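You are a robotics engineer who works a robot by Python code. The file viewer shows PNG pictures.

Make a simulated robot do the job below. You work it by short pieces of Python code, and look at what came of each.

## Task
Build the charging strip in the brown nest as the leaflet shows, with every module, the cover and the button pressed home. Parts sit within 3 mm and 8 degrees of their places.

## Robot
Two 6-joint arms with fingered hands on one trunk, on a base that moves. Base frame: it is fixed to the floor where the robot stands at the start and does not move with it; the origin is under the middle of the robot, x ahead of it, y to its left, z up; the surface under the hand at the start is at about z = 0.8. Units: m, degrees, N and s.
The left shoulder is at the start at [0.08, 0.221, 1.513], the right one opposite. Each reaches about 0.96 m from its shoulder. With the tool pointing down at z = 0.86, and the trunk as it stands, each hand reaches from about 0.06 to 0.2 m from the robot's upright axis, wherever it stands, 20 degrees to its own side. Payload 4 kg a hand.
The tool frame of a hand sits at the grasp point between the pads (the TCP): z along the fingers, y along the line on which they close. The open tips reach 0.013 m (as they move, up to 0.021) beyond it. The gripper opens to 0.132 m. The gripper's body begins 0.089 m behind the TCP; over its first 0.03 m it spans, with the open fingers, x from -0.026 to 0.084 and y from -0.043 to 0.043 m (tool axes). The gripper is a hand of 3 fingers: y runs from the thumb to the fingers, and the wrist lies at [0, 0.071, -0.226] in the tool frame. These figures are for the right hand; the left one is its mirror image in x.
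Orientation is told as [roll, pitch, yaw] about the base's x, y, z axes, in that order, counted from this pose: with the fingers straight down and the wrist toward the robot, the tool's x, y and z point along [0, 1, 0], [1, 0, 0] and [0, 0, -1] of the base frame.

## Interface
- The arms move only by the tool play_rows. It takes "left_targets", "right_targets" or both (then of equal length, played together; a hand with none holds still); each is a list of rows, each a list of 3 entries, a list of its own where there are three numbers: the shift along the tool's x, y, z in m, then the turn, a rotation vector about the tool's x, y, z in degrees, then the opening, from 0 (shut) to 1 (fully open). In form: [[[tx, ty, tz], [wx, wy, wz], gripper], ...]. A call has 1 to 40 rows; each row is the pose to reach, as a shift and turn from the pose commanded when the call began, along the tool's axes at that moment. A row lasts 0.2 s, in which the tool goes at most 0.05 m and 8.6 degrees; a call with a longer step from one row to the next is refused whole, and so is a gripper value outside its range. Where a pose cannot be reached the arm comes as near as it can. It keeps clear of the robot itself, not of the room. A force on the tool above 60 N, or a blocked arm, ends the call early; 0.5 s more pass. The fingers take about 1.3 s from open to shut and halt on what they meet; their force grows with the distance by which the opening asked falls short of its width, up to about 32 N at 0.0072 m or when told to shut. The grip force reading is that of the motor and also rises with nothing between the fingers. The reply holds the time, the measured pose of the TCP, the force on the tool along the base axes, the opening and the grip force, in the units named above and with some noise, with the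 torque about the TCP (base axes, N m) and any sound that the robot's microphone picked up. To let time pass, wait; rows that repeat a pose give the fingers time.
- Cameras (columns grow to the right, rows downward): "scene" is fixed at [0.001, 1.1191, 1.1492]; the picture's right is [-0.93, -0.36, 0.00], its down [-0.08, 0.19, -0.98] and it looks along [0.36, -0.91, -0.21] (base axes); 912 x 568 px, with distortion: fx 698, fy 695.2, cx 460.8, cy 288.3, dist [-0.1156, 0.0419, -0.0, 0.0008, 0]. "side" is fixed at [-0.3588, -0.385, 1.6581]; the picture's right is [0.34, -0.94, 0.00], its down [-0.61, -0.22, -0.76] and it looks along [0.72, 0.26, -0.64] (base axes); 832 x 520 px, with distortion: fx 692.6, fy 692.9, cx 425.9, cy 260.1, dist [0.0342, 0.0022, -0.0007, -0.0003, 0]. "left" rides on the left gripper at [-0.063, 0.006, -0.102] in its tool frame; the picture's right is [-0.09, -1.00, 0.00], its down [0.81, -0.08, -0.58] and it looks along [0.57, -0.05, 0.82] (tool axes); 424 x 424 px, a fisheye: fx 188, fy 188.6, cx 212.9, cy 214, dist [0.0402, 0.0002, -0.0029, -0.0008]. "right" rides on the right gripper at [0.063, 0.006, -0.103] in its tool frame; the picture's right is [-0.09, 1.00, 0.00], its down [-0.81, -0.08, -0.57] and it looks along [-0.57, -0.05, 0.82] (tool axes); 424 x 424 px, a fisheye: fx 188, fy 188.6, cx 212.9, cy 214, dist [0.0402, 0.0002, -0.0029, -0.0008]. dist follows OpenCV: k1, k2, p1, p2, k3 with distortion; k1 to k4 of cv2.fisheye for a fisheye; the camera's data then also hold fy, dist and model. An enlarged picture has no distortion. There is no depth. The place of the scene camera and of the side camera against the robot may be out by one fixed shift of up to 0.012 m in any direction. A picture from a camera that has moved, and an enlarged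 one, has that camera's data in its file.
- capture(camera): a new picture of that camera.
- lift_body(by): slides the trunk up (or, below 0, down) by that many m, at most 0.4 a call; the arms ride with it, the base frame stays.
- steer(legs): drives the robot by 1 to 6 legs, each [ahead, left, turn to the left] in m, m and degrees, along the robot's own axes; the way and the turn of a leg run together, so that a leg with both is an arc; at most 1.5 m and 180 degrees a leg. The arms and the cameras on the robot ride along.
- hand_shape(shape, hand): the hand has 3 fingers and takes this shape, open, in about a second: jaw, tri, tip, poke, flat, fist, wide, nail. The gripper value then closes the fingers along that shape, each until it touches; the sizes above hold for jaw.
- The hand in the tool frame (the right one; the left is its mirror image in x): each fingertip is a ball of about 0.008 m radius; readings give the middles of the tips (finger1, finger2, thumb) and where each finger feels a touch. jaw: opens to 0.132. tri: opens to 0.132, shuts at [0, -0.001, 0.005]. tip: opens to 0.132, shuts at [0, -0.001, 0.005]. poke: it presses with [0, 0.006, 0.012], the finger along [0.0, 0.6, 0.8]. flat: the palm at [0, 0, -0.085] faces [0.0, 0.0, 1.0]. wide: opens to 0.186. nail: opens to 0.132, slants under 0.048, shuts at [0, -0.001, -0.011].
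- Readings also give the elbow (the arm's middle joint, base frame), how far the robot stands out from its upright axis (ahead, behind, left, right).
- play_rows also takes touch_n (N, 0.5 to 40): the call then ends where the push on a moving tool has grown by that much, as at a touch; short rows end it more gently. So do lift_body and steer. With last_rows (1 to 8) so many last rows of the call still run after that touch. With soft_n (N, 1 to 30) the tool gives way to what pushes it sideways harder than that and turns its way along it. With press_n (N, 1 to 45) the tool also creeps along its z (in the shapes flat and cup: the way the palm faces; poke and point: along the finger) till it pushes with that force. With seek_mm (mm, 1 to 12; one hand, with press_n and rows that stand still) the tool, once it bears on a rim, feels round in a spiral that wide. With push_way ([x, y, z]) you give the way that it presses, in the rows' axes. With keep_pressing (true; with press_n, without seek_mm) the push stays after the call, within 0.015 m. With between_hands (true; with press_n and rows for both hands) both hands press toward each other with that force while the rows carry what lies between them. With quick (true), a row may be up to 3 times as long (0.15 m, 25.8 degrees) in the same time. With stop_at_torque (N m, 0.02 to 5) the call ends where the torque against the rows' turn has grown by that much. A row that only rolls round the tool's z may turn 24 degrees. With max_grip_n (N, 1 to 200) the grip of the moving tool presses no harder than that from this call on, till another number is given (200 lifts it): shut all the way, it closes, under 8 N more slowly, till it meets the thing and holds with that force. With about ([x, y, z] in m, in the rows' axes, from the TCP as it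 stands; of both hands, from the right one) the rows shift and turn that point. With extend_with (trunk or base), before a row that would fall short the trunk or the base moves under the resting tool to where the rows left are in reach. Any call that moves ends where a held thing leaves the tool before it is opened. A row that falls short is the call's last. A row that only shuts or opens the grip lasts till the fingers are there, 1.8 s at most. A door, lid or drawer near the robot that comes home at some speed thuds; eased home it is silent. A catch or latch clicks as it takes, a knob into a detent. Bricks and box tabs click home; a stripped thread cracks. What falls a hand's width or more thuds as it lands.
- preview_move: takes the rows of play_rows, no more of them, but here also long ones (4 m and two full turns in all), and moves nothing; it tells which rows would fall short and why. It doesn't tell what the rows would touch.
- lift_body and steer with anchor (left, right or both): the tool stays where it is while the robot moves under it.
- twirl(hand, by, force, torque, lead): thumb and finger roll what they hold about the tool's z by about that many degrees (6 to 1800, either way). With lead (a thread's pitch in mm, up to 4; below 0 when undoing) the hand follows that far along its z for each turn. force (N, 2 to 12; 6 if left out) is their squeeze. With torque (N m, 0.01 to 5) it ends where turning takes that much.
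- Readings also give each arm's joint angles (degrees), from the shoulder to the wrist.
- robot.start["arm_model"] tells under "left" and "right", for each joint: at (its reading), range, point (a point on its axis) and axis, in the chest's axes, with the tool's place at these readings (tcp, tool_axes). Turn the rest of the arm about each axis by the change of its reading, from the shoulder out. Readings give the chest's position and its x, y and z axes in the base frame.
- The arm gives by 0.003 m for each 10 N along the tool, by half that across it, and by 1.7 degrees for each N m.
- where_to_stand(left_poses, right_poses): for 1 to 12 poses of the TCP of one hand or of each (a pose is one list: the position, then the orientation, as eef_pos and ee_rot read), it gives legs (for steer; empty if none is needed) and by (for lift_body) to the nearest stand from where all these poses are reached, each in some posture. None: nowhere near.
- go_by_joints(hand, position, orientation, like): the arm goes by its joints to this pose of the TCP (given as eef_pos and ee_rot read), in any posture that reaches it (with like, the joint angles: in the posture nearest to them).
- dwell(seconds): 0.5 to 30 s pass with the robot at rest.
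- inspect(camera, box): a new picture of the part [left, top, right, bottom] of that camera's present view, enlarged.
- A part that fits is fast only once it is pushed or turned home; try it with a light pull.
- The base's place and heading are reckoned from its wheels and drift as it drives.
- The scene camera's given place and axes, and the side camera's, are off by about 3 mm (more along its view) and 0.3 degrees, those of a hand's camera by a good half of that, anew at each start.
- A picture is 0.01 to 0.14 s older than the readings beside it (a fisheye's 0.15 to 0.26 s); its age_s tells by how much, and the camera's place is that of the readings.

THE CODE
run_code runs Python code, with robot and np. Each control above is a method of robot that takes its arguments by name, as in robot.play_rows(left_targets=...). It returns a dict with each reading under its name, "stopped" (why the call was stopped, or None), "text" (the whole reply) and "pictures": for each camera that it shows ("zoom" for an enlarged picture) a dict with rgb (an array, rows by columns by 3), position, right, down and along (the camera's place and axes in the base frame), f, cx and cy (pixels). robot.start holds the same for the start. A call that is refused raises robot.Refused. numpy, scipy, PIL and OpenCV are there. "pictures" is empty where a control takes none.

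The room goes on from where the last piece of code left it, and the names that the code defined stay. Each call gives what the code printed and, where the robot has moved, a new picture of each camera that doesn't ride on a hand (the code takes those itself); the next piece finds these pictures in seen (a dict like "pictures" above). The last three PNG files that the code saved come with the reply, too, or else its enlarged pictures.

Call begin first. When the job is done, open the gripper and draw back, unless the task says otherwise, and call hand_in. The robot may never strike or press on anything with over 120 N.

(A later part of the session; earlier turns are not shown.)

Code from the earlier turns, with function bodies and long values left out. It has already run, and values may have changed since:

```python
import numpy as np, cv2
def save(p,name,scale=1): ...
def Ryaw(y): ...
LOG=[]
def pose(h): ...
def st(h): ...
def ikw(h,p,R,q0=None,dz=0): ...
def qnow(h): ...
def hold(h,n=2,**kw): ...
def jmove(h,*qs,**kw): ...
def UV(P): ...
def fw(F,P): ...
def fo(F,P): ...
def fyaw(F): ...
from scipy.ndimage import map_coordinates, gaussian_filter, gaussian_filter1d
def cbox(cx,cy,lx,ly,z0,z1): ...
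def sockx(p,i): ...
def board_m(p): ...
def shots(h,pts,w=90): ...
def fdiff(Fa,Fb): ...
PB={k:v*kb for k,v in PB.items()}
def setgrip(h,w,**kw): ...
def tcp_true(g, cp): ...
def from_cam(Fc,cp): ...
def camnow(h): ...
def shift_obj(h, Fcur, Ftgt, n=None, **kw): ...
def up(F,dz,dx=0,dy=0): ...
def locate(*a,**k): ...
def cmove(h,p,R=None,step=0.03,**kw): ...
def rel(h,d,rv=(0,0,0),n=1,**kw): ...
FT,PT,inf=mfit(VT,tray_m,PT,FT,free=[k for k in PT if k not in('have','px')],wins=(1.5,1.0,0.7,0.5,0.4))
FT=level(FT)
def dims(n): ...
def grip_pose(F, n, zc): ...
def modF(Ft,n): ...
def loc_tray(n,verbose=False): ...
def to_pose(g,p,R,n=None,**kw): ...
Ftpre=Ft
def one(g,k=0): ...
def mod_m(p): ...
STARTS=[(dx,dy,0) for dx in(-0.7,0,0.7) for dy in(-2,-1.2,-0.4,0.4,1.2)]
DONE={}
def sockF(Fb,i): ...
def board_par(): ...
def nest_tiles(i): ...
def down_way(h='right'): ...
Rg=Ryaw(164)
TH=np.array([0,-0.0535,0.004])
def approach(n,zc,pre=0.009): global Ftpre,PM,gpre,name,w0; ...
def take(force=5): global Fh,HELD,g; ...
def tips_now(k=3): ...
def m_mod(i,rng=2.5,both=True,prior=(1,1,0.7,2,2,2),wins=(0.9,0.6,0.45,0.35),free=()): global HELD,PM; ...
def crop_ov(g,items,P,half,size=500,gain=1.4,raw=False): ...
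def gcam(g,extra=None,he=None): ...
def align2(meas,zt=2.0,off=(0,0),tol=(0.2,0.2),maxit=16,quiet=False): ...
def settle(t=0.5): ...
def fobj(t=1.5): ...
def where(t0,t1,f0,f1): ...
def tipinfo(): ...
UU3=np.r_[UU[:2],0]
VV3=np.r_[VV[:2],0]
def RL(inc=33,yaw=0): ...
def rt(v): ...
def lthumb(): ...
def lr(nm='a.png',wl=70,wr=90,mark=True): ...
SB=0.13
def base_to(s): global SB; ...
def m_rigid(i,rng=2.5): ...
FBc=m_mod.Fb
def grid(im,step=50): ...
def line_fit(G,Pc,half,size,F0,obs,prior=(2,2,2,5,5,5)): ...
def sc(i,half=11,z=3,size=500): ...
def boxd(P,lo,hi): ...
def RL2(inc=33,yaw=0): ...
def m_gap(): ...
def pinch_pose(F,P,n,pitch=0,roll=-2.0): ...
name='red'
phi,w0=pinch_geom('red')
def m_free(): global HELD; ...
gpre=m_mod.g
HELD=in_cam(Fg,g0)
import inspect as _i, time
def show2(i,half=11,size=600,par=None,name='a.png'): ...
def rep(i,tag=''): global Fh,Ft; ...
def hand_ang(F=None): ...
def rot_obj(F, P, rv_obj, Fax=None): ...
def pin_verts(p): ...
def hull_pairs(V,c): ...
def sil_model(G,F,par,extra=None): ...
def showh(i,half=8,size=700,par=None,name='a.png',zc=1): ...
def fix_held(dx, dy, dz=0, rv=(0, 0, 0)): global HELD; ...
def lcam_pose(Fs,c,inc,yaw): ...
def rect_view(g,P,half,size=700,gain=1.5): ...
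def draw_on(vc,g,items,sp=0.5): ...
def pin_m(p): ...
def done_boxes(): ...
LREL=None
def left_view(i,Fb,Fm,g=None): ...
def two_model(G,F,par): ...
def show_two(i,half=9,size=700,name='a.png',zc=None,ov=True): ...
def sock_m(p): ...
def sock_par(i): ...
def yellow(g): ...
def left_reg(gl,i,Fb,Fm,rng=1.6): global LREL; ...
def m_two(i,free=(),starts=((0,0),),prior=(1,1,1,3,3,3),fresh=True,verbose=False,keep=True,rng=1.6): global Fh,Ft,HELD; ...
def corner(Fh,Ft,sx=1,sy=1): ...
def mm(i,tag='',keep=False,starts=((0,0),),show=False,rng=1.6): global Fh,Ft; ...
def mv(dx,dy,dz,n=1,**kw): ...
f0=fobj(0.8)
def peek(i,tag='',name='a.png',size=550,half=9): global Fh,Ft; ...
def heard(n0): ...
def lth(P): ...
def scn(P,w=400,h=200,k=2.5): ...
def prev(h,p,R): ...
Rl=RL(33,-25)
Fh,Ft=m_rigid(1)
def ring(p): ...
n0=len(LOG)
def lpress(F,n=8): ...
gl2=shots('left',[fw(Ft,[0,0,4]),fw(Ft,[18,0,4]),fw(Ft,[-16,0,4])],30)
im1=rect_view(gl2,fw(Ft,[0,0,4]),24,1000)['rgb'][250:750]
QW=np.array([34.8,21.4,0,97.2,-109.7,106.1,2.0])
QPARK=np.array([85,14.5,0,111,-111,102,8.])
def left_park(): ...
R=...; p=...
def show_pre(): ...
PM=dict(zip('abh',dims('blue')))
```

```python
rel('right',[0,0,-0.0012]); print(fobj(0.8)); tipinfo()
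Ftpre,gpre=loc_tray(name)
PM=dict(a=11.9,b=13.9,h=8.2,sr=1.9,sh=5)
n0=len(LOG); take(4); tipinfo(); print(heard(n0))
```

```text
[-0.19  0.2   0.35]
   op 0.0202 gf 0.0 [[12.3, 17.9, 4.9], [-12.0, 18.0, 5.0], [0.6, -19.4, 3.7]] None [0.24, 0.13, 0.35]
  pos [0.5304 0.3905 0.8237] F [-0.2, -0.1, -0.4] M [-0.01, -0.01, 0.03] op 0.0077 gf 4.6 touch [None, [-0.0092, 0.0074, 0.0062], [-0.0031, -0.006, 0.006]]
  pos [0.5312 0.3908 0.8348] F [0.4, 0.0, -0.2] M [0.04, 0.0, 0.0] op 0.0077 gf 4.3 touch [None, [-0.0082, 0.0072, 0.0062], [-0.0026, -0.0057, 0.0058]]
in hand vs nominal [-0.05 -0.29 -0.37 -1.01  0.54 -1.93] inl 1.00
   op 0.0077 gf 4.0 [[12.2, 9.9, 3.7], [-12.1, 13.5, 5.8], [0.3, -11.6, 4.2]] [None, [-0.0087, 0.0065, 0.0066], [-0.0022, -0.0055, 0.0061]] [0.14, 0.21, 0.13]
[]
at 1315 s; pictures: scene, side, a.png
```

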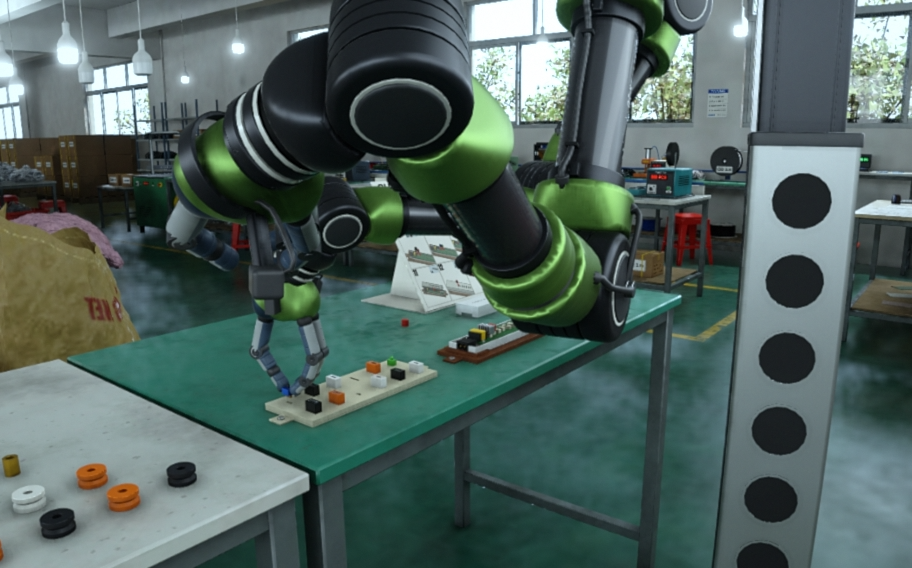

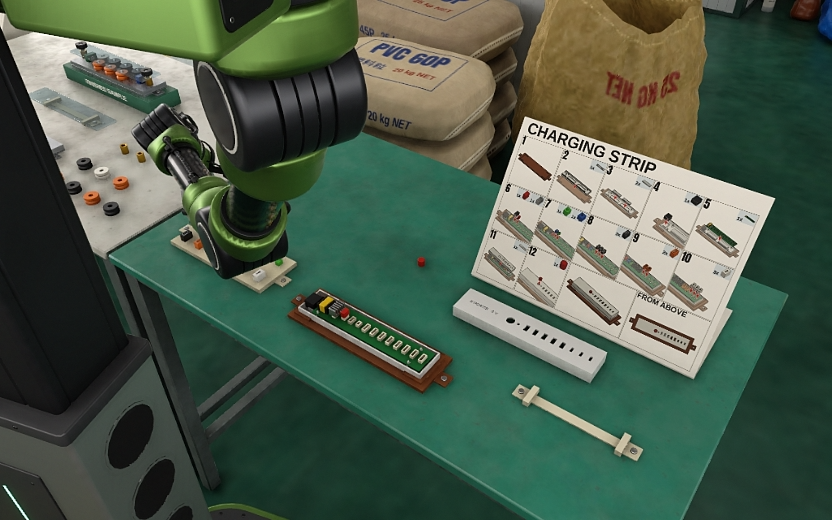

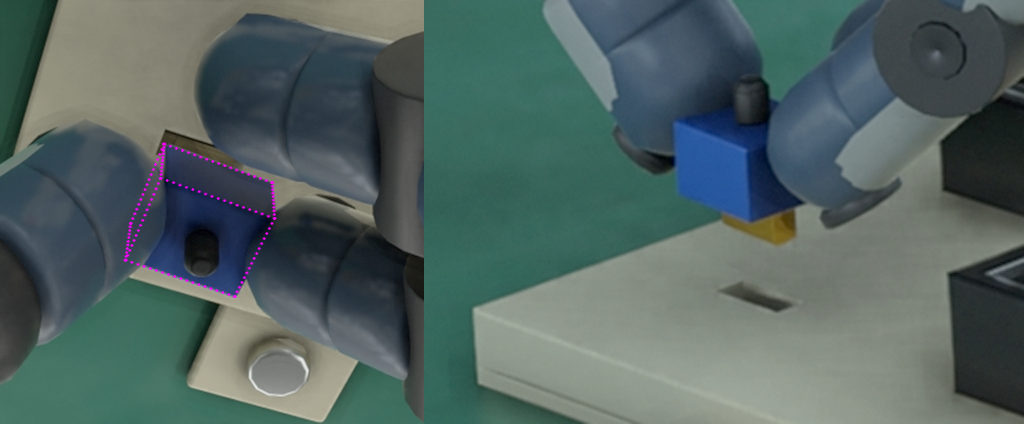

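```python
def s_for(i): return 0.05-(sockx(PB,i)+57)*0.5e-3
def go_socket(i):
    global FBc,Fh,Ft
    p,R=pose('right'); cmove('right',np.r_[p[:2],0.885],R,step=0.015); s=s_for(i)
    Fm=from_cam(HELD,camnow('right')); tgt=sockF(FBc,i)[0]+VV3*(SB-s); p,R=pose('right'); cmove('right',np.r_[(p+tgt-Fm[0])[:2],0.885],R,step=0.025)
    base_to(s); Fm=from_cam(HELD,camnow('right')); shift_obj('right',Fm,up(sockF(FBc,i),24))
    Fh,Ft=m_rigid(i,5); FBc=m_mod.Fb; print('hover',fdiff(Ft,Fh).round(2),round(m_mod.g['inf']['inl'],2)); st('right')
def left_in(i,zc=14):
    global LREL
    p,R=lcam_pose(sockF(m_mod.Fb,i),(-62,130,zc),28,-16); pa=p+0.10*VV3+0.02*UU3+[0,0,0.12]
    if pose('left')[0][2]>1.0:
        setgrip('left',0.01); qa,e=ikw('left',pa,R,np.array([-5,7,0,85,-113,60,-9.])); assert e<1e-3; jmove('left',QW,qa)
    cmove('left',p+0.015*UU3+[0,0,0.025],R,step=0.025); r=cmove('left',p,R,step=0.008,touch_n=3); assert not r['stopped']; LREL=None; st('left')
go_socket(2); left_in(2)
PR=dict(a=12,b=14,h=8.2,r=0.3,pa=3,pb=10,pl=5,c=0.95,cz=0.9)
def yellow(g,plain=False):
    zs=[]
    for z in g['z']:
        a=gaussian_filter(np.asarray(z['rgb'],float),(0.5,0.5,0)); y=np.clip(((a[...,1]-a[...,2])/(a[...,1]+a[...,2]+10)-0.2)/0.5,0,1); br=np.sqrt(a[...,1]/255)
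        zs.append({**{k:v for k,v in z.items() if k not in('sm','J')},'rgb':(np.dstack([y*8,y*8,y*8] if plain else [y*8,y*br*24,y*br*24])+3)**2})
    return dict(g,z=zs)
src=_i.getsource(m_two).replace("g1=dict(G[1]); g1.pop('sel')","g1=yellow(m_mod.G[1],True); g1.pop('sel',None)"); exec(src)
Fh,Ft=m_rigid(2); shift_obj('right',Fh,up(Ft,7,1.0))
Fh,Ft=m_two(2,verbose=2); show_two(2,half=11)
```

```text
base [0.0043, 0.0367, -0.2]
hover [-0.66 -1.33 20.04 -0.31  0.39 -0.42] 0.83
right [0.3703 0.0022 0.8671] [0.2, 0.7, -169.3] F [0.3, -0.6, 1.1] M [0.01, 0.01, 0.02] op 0.0077 gf 4.1 q [-39.4, -15.7, 0.0, 127.1, -19.1, -75.0, -152.7] ch [0.0109, 0.0426, 1.3737]
left [ 0.454  -0.074   0.8499] [61.9, 0.2, 148.0] F [0.9, -0.2, 0.2] M [0.01, 0.01, 0.01] op 0.0106 gf 0.1 q [-17.3, 7.5, 0.0, 80.5, -112.8, 62.1, -9.9] ch [0.012, 0.0406, 1.3736]
    188 [127, 105] 0.95 0.034 [ 0.58 -0.39  7.41  0.71 -2.31 -1.32] [0.06 0.18 0.02 0.49 1.06 0.56] {}
    187 [155, 116] 0.89 0.059 [ 0.36  0.27  7.4  -0.49 -1.04  0.26] [0.03 0.07 0.03 0.52 0.54 0.28] {}
at 1337 s; pictures: scene, side, a.png
```

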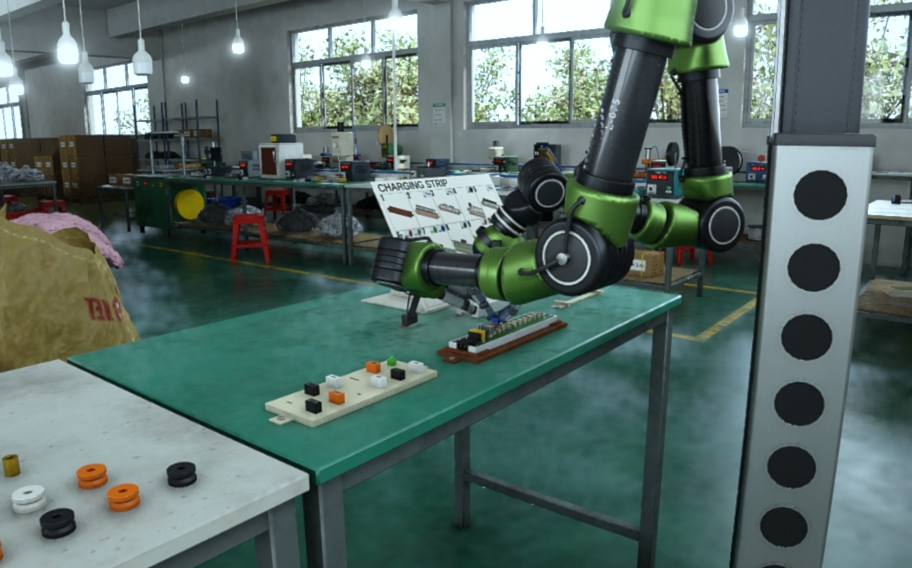

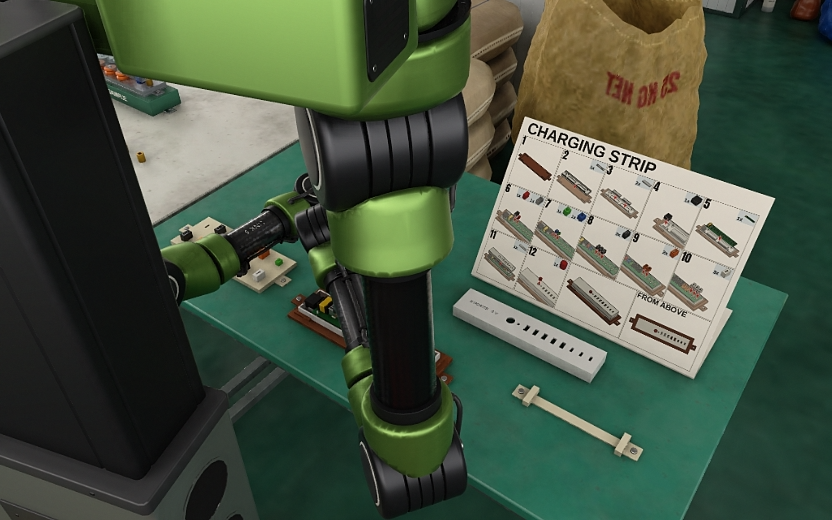

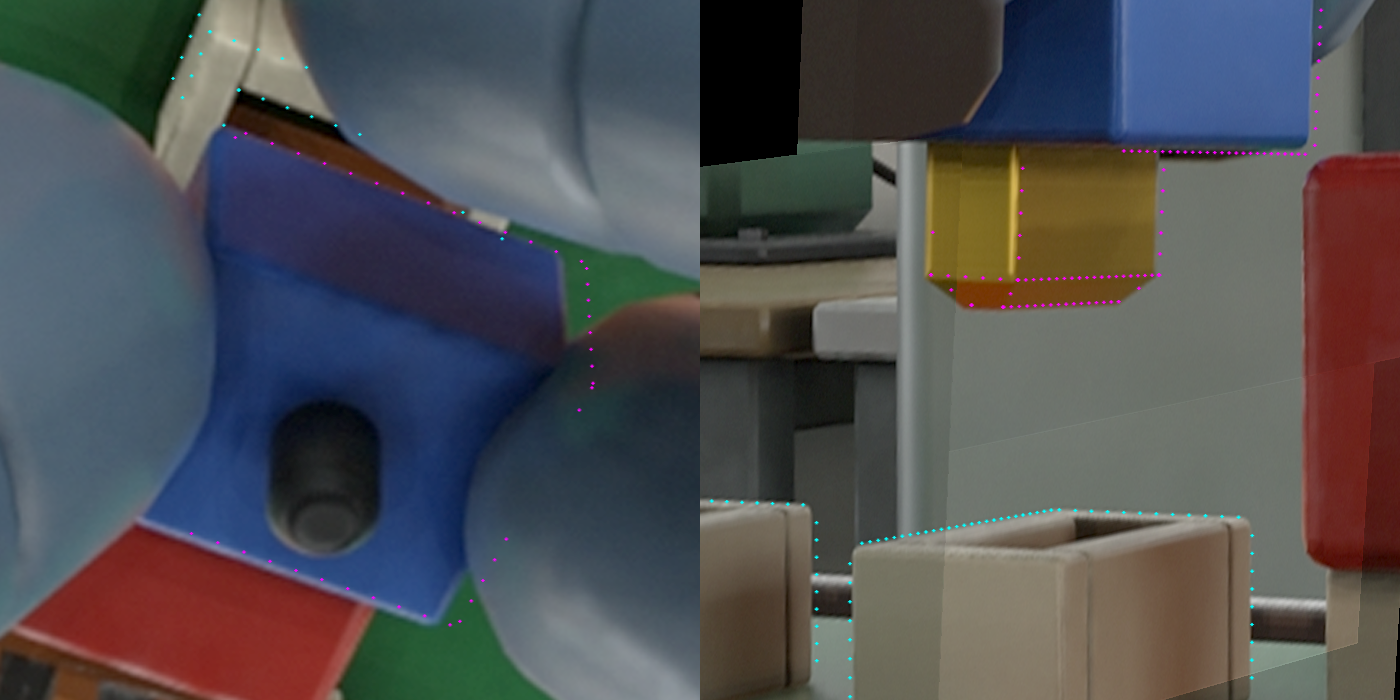

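```python
src=src.replace("inf['n']*inf['inl']/(1+5*inf['med'])","inf['n']*inf['inl']/(1+1.5*inf['med'])").replace("for t in(-1.2,-0.6,0,0.6,1.2)","for t in(-1.6,-1.2,-0.8,-0.4,0,0.4,0.8,1.2,1.6)"); exec(src)
Fh,Ft=m_two(2,verbose=3,fresh=False)
m_two(2,verbose=1,fresh=False,free=('a','b','h','pb'),keep=False)
Fh,Ft=m_two(2,verbose=1,fresh=False); show_two(2,half=11)
```

```text
239 [155, 128] 0.9 0.046 [ 0.42  0.35  7.39 -0.2  -1.28 -0.77] [0.03 0.06 0.02 0.4  0.35 0.25] {}
    239 [154, 128] 0.91 0.047 [ 0.42  0.35  7.39 -0.21 -1.27 -0.77] [0.03 0.06 0.02 0.4  0.35 0.26] {}
    230 [127, 126] 0.96 0.039 [ 0.64 -0.01  7.42  0.87 -2.64 -1.  ] [0.04 0.13 0.02 0.39 0.46 0.33] {}
    0 [150, 122] 0.94 0.033 [ 0.66 -0.34  7.38  0.03 -1.51 -0.79] [0.16 0.38 0.03 0.55 0.62 0.64] {'a': 11.62, 'b': 12.49, 'h': 8.83, 'pb': 9.62}
    235 [155, 126] 0.91 0.057 [ 0.36  0.27  7.39 -0.43 -1.11  0.26] [0.03 0.06 0.03 0.45 0.37 0.27] {}
at 1337 s; pictures: a.png
```

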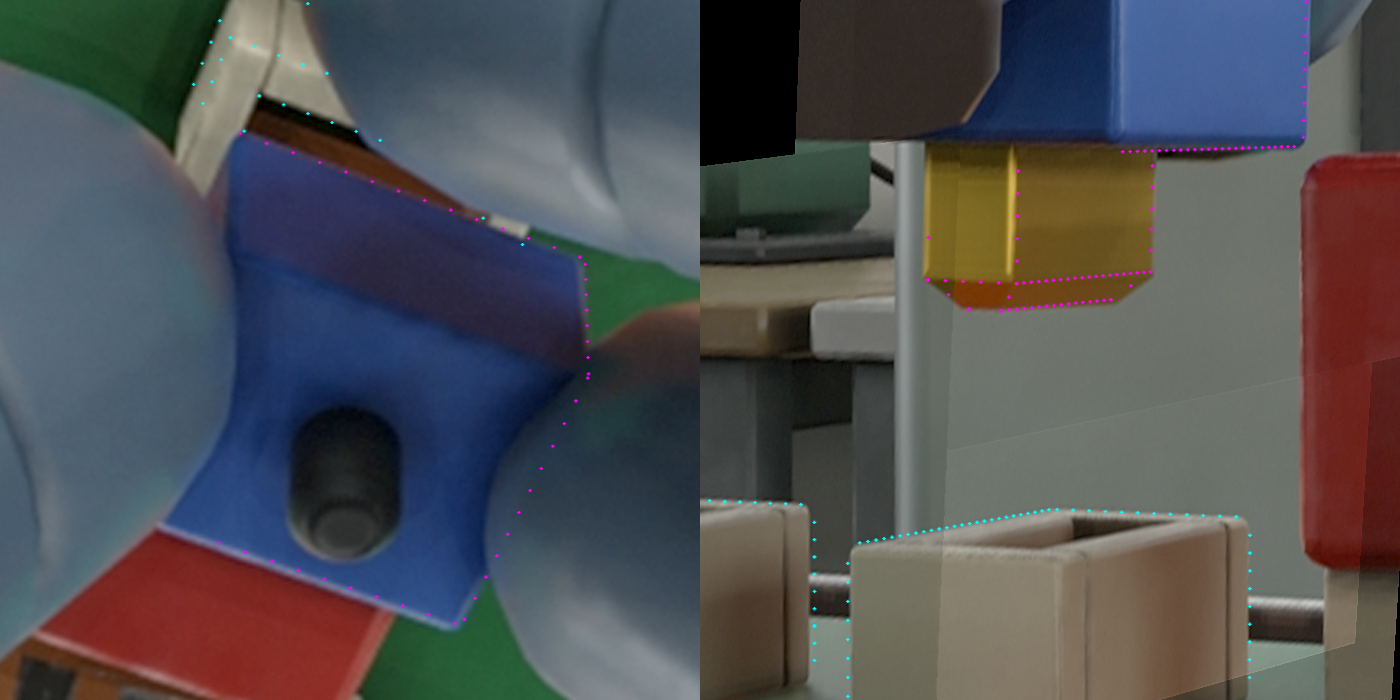

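```python
def land(i,force=2.5,tol=0.35):
    global Fh,Ft,f0
    Fh,Ft=m_rigid(i); shift_obj('right',Fh,up(Ft,3.0))
    Fh,Ft,ok=align2(lambda:m_rigid(i),zt=1.2,tol=(tol,tol),maxit=8,quiet=True); d=fdiff(Ft,Fh); f0=fobj(0.8)
    mv(-d[0],-d[1],-(d[2]+0.8),n=2); peek(i,'landed','b.png')
    hold('right',6,press_n=force,push_way=down_way()); peek(i,'pushed'); tipinfo()
n0=len(LOG); land(2); print(heard(n0))
```

```text
aligned 2 [-0.06 -0.23  1.34 -0.25 -0.22  0.27]
landed rigid [ 0.41 -0.18 -0.65 -0.3  -0.21  0.25] F [0.42 0.44 2.58] op 0.0074 gf 4.1
pushed rigid [ 0.37 -0.2  -0.75 -0.3  -0.23  0.25] F [-0.11 -0.16  2.05] op 0.0074 gf 3.9
   op 0.0074 gf 3.9 [[12.4, 8.1, 3.7], [-11.8, 11.5, 5.8], [0.3, -11.6, 4.2]] [None, [-0.0094, 0.0065, 0.0043], [-0.003, -0.0061, 0.0046]] [-0.13, 0.15, 2.05]
[]
at 1347 s; pictures: scene, side, b.png, a.png
```

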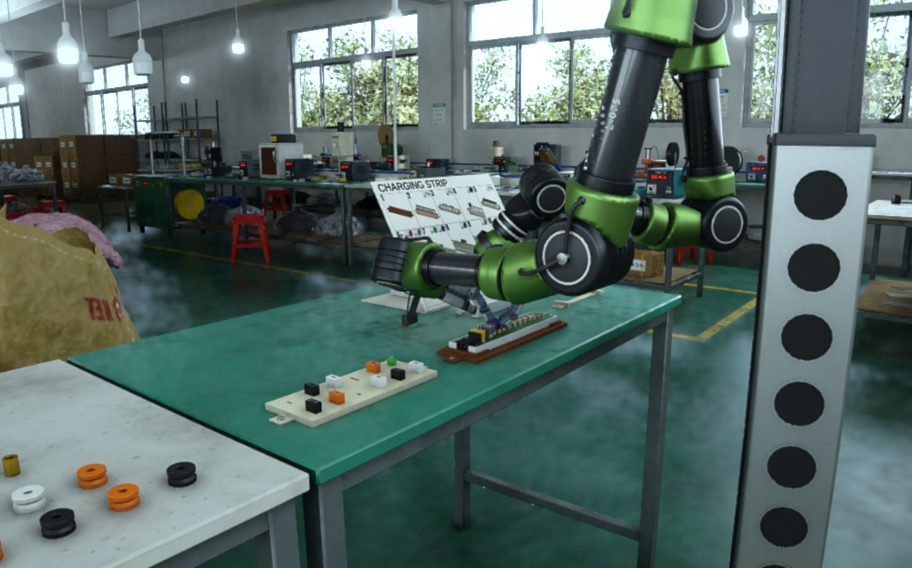

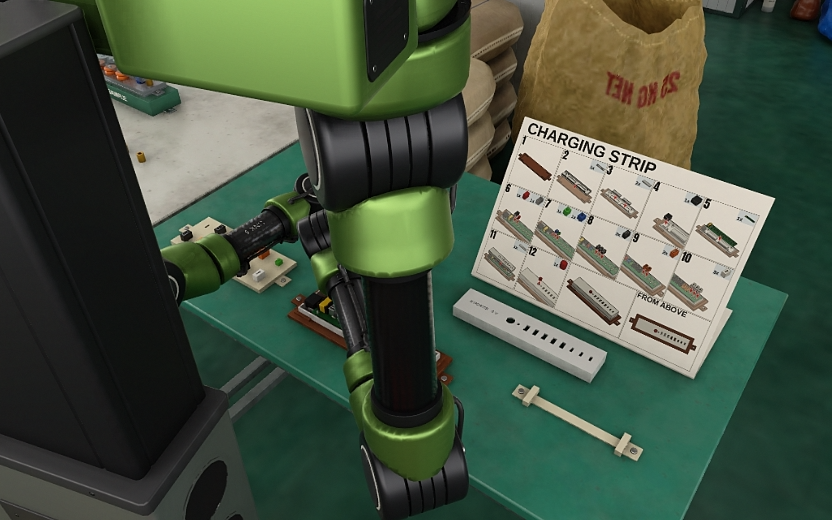

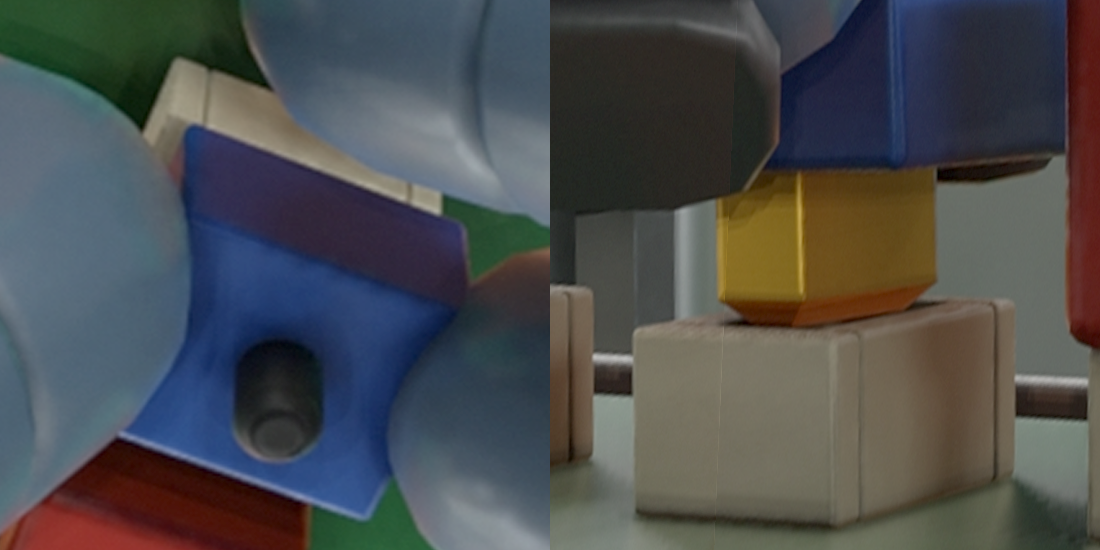

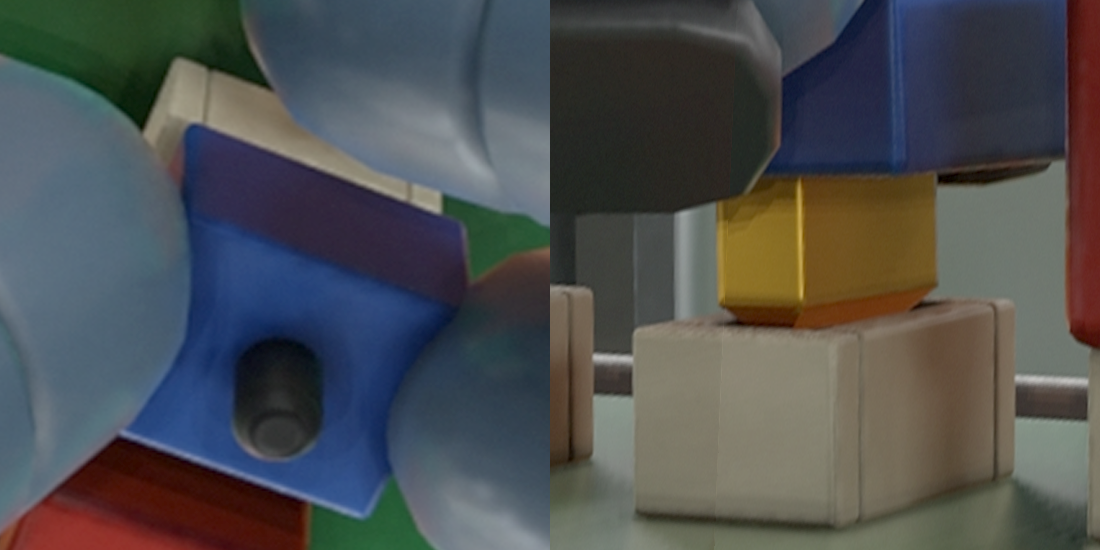

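```python
setgrip('right',0.0,max_grip_n=8); peek(2,'grip 8','b.png'); tipinfo()
hold('right',6,press_n=6,push_way=down_way()); peek(2,'6N'); tipinfo(); print(heard(n0))
```

```text
grip 8 rigid [ 0.36 -0.06 -0.76 -0.28 -0.21  0.24] F [-0.09  0.05  2.27] op 0.0061 gf 7.3
   op 0.0061 gf 7.3 [[11.8, 4.6, 3.2], [-12.4, 11.7, 5.1], [0.1, -11.8, 4.1]] [None, [-0.0082, 0.0073, 0.0039], [-0.0035, -0.0054, 0.0053]] [0.07, 0.07, 2.27]
6N rigid [-0.19  0.37 -1.82 -0.25 -0.08  0.28] F [ 0.28 -0.4   4.88] op 0.0062 gf 8.0
   op 0.0062 gf 8.0 [[11.8, 4.6, 3.2], [-12.4, 11.7, 5.1], [0.1, -11.8, 4.1]] [None, [-0.0085, 0.0079, 0.0055], [-0.0032, -0.0047, 0.0053]] [-0.48, -0.16, 4.88]
[]
at 1353 s; pictures: scene, side, b.png, a.png
```

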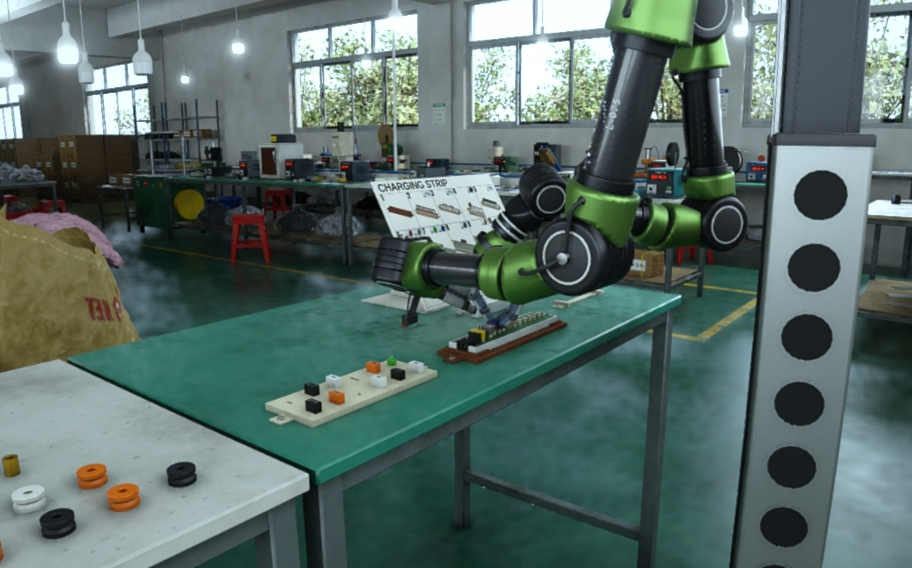

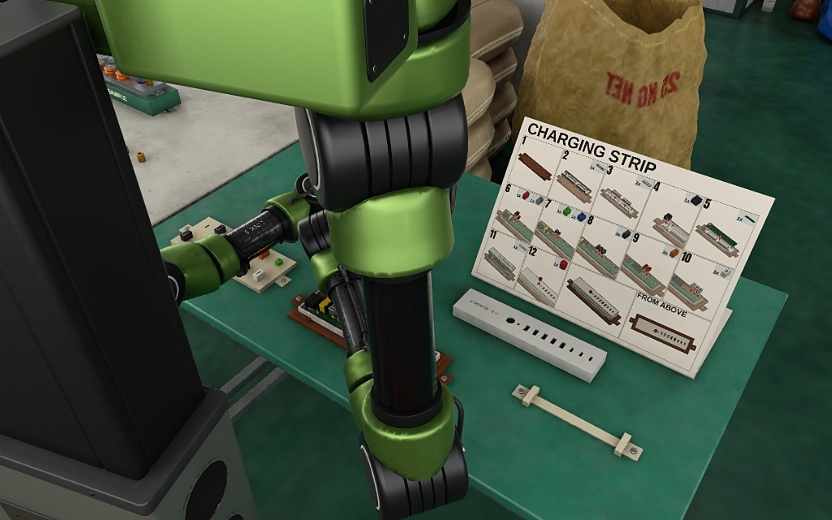

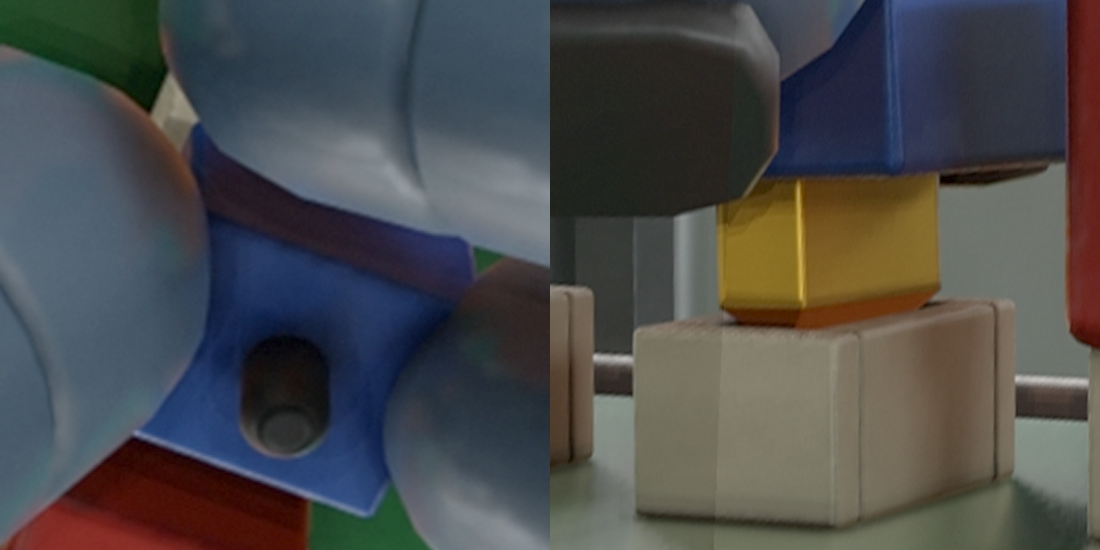

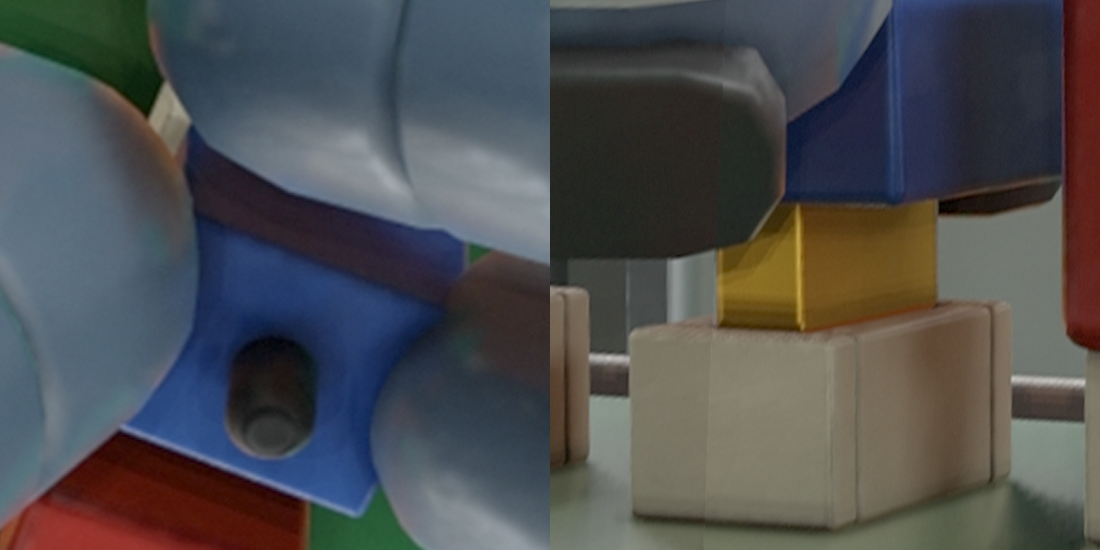

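```python
hold('right',3,max_grip_n=12)
hold('right',7,press_n=10,push_way=down_way()); peek(2,'10N'); tipinfo(); print(heard(n0))
```

```text
10N rigid [-0.71  0.14 -4.91 -0.15  0.03  0.3 ] F [ 0.66 -0.29  8.23] op 0.0074 gf 11.6
   op 0.0074 gf 11.6 [[12.3, 2.1, 1.5], [-11.8, 13.3, 4.5], [0.2, -10.5, 3.5]] [None, [-0.0096, 0.0078, 0.004], [-0.004, -0.0044, 0.0033]] [-0.49, -0.56, 8.23]
[]
at 1357 s; pictures: scene, side, a.png
```

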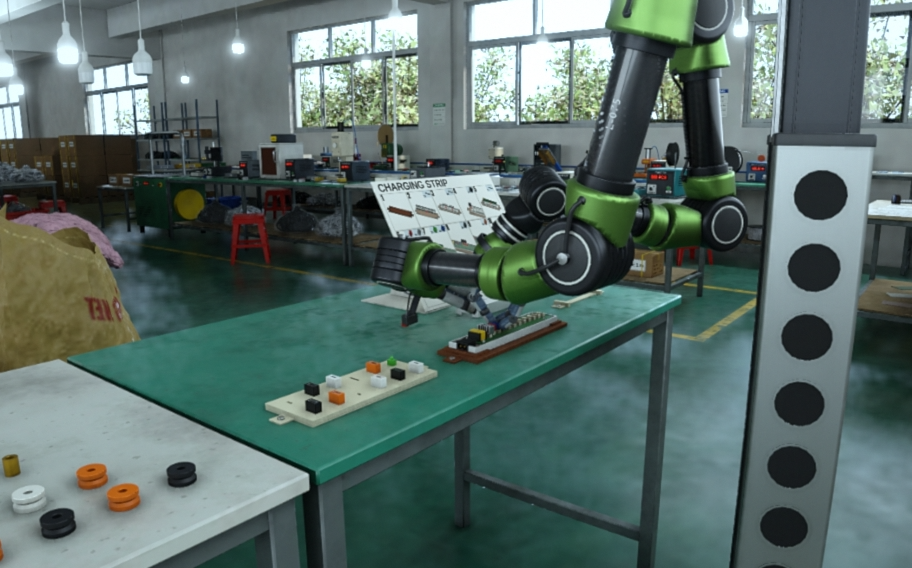

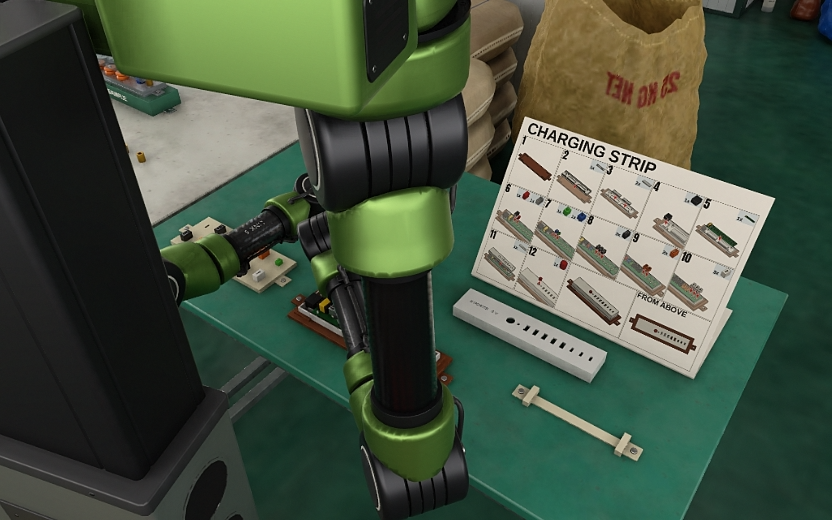

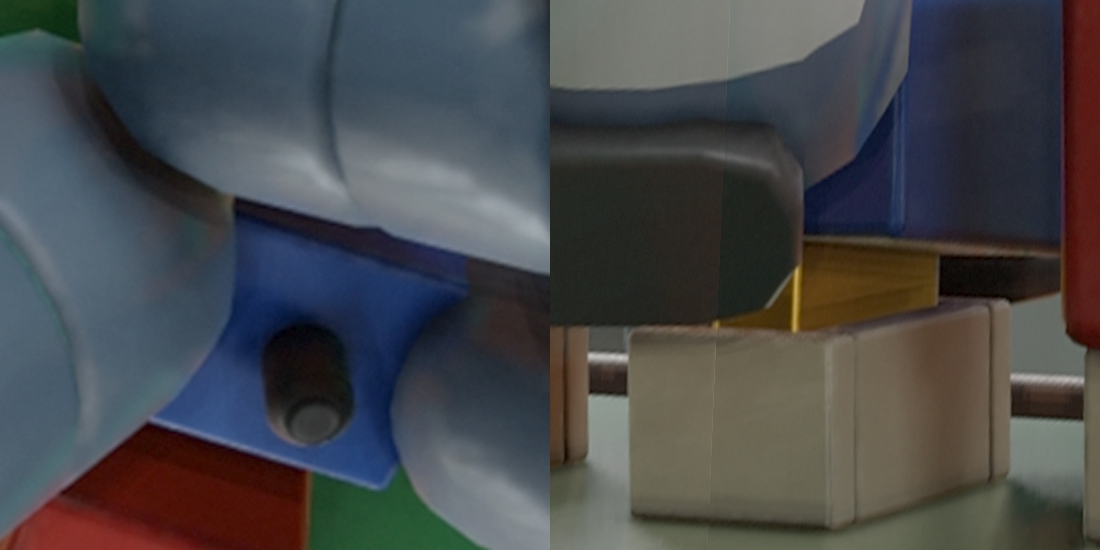

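```python
hold('right',4,max_grip_n=6); mv(0.4,0.5,2.0,n=3); peek(2,'eased'); tipinfo(); print(heard(n0))
```

```text
eased rigid [ 0.58  0.39 -5.07 -0.18 -0.03  0.34] F [-0.24 -1.05  5.81] op 0.0078 gf 6.1
   op 0.0078 gf 6.1 [[11.9, 6.4, 2.8], [-11.9, 12.3, 4.8], [0.0, -10.6, 3.4]] [None, [-0.0084, 0.0074, 0.0057], [-0.0024, -0.0052, 0.0034]] [-0.96, 0.53, 5.81]
[]
at 1360 s; pictures: scene, side, a.png
```

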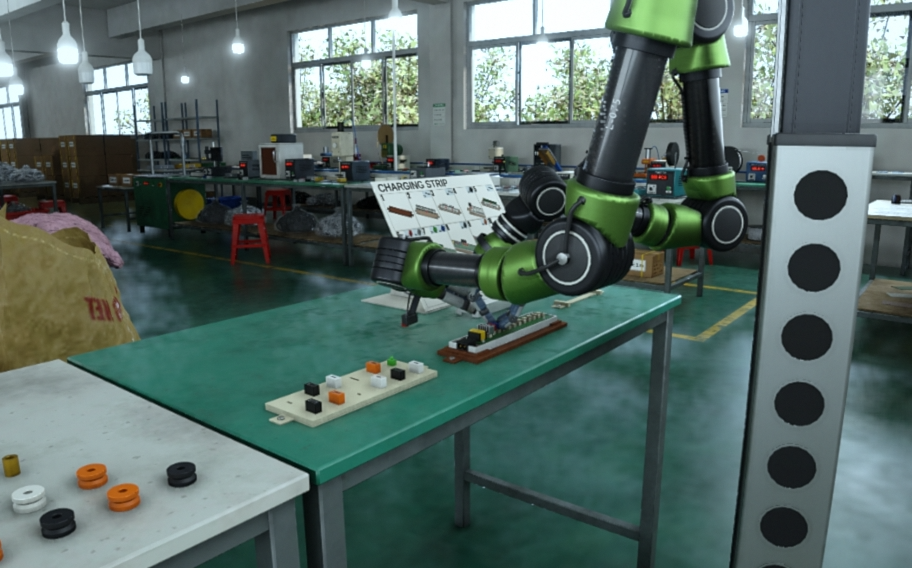

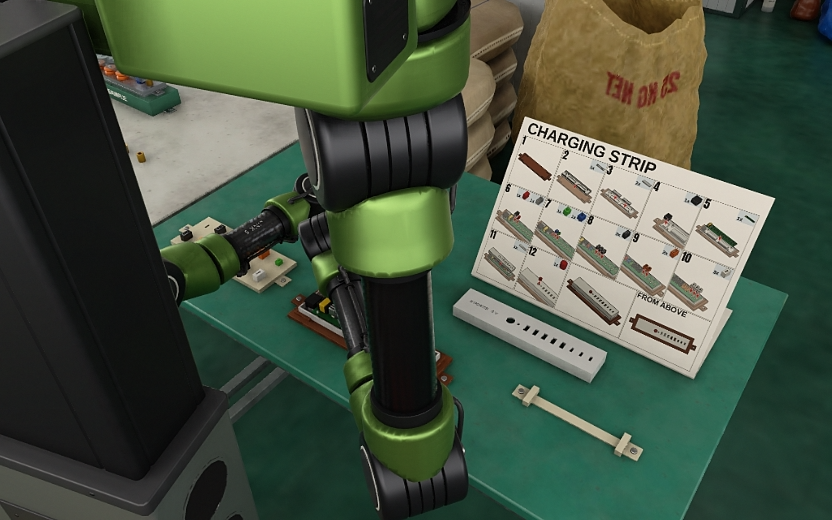

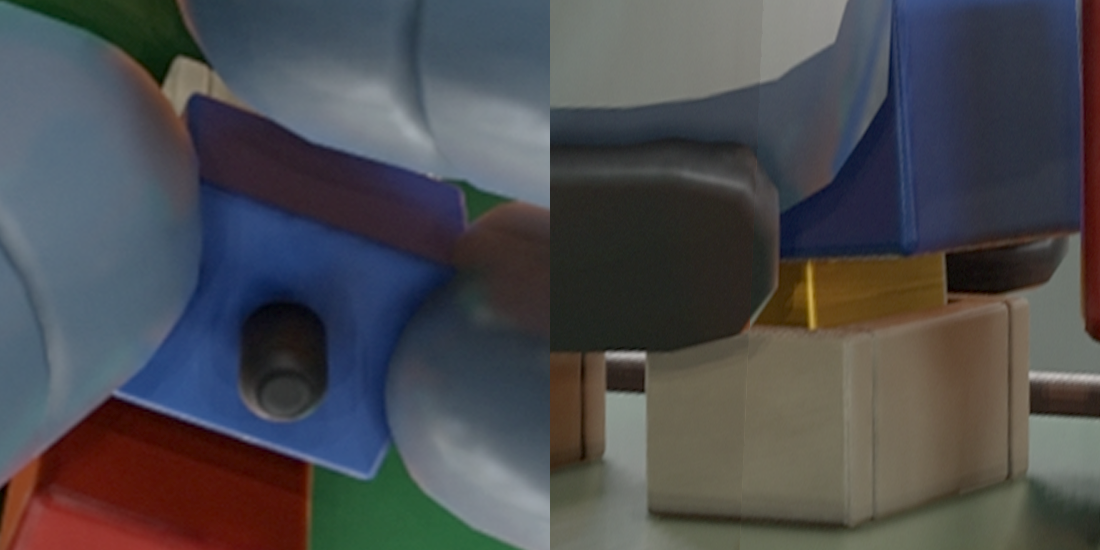

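```python
mv(-0.3,0,1.8,n=2); print(fobj(0.8)); setgrip('right',w0+0.008,max_grip_n=200); peek(2,'open'); print(heard(n0))
```

```text
[0.69 0.35 2.59]
open rigid [ 0.42 -0.02 -4.84 -0.3  -0.27  0.37] F [-0.15  0.44  2.12] op 0.0198 gf 0.0
[]
at 1366 s; pictures: scene, side, a.png
```

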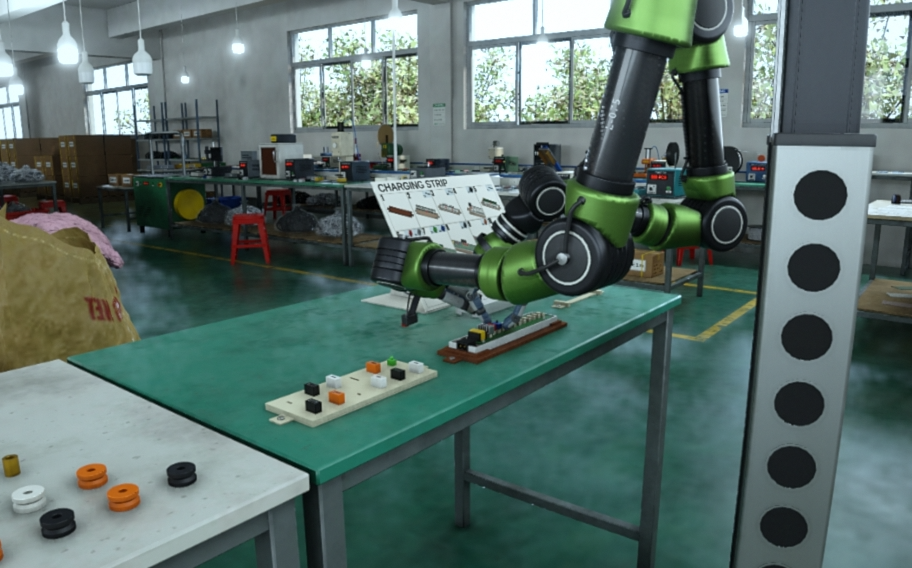

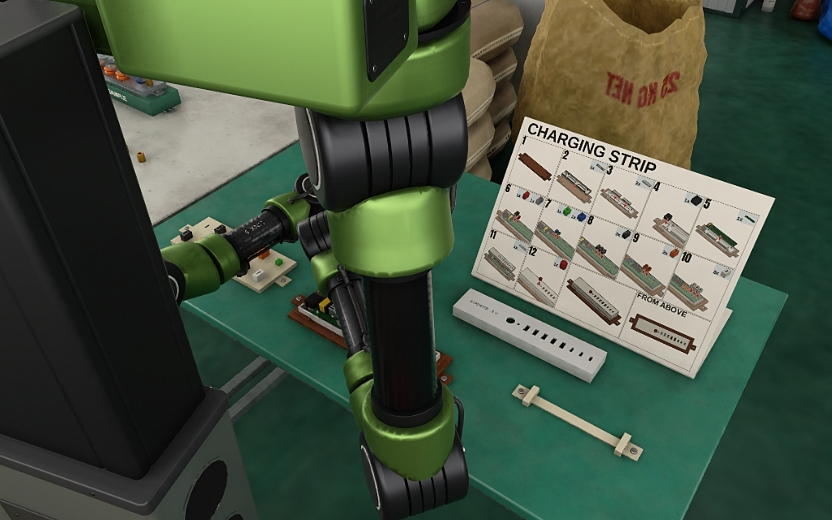

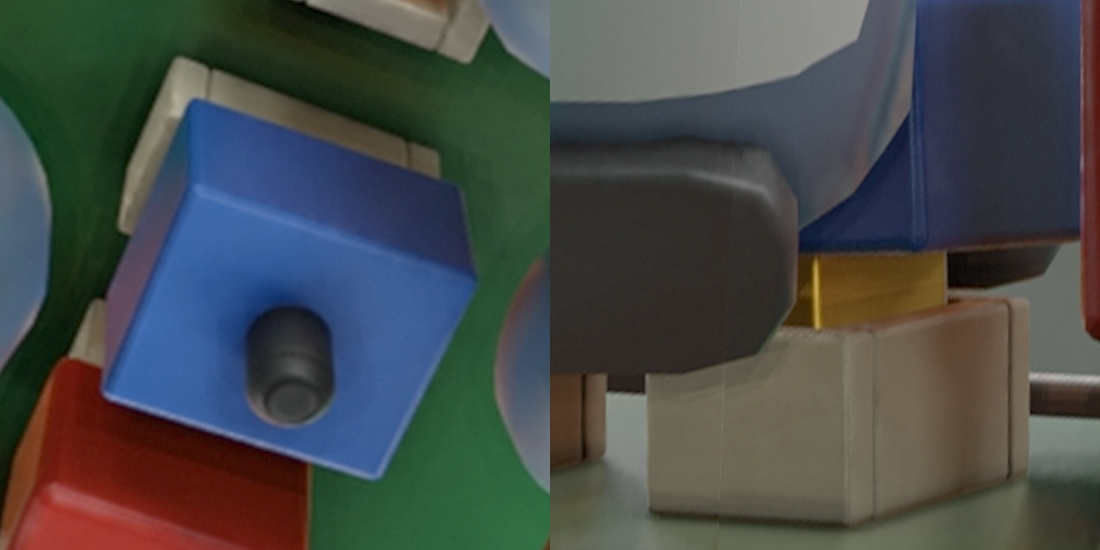

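```python
def m_board(i,rng=2.5):
    global Ft,FBc
    settle(0.5); g=shots('right',[fw(sockF(FBc,i),[0,0,5])],71); g['z']+=shots('right',nest_tiles(i),100)['z']; g['tips']=tips_now()
    Fb,_=locate('right',FBc,board_m,board_par(),None,g=g,rng=rng,others=[(sockF(FBc,i),[cbox(0,0,PM['a']+1,PM['b']+1,0,PM['h']+10)])],prior=(2,2,2,.25,.25,.5),verbose=False)
    m_mod.g=g; m_mod.Fb=Fb; Ft=sockF(Fb,i); return g
def side(i,name='a.png',half=13,zc=7,size=600):
    Fb=m_mod.Fb; Ft=sockF(Fb,i); gl=shots('left',[fw(Ft,[0,0,-1]),fw(Ft,[0,0,11]),fw(Ft,[9,0,5])],27)
    if LREL is not None: gl['pose']=(fw(Fb,LREL[0]),Fb[1]@LREL[1])
    im=rect_view(gl,fw(Ft,[0,0,zc]),half,size)['rgb']
    if name: save(np.hstack([im,cv2.resize(scn(fw(Ft,[0,0,zc]),240,240),(size,size))]),name)
    return im
def thumb_over(i,top,off=(0,-1)):
    global Rg
    p,R=pose('right'); rel('right',[0,0,0.024],n=4); setgrip('right',0.08); Ft=sockF(m_mod.Fb,i); Rg=Ryaw(fyaw(Ft)+180)
    P=np.array([off[0],off[1],top+9.3+5]); cmove('right',fw(Ft,P+[0,0,4])-Rg@TH,Rg,step=0.02)
    g=m_board(i); Ft=sockF(m_mod.Fb,i); to_pose(g,fw(Ft,P)-Rg@TH,Rg); g=m_board(i); Ft=sockF(m_mod.Fb,i); pt,Rt=tcp_true(g,gcam(g))
    print('thumb at',fo(Ft,pt+Rt@TH).round(1),'inl %.2f'%g['inf']['inl'],qnow('right').round(0))
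thumb_over(2,15.9); side(2,half=16,zc=12)
```

```text
thumb at [ 0.  -1.4 30. ] inl 0.80 [ -55.  -15.    0.  126.  -38.  -94. -118.]
at 1372 s; pictures: scene, side, a.png
```

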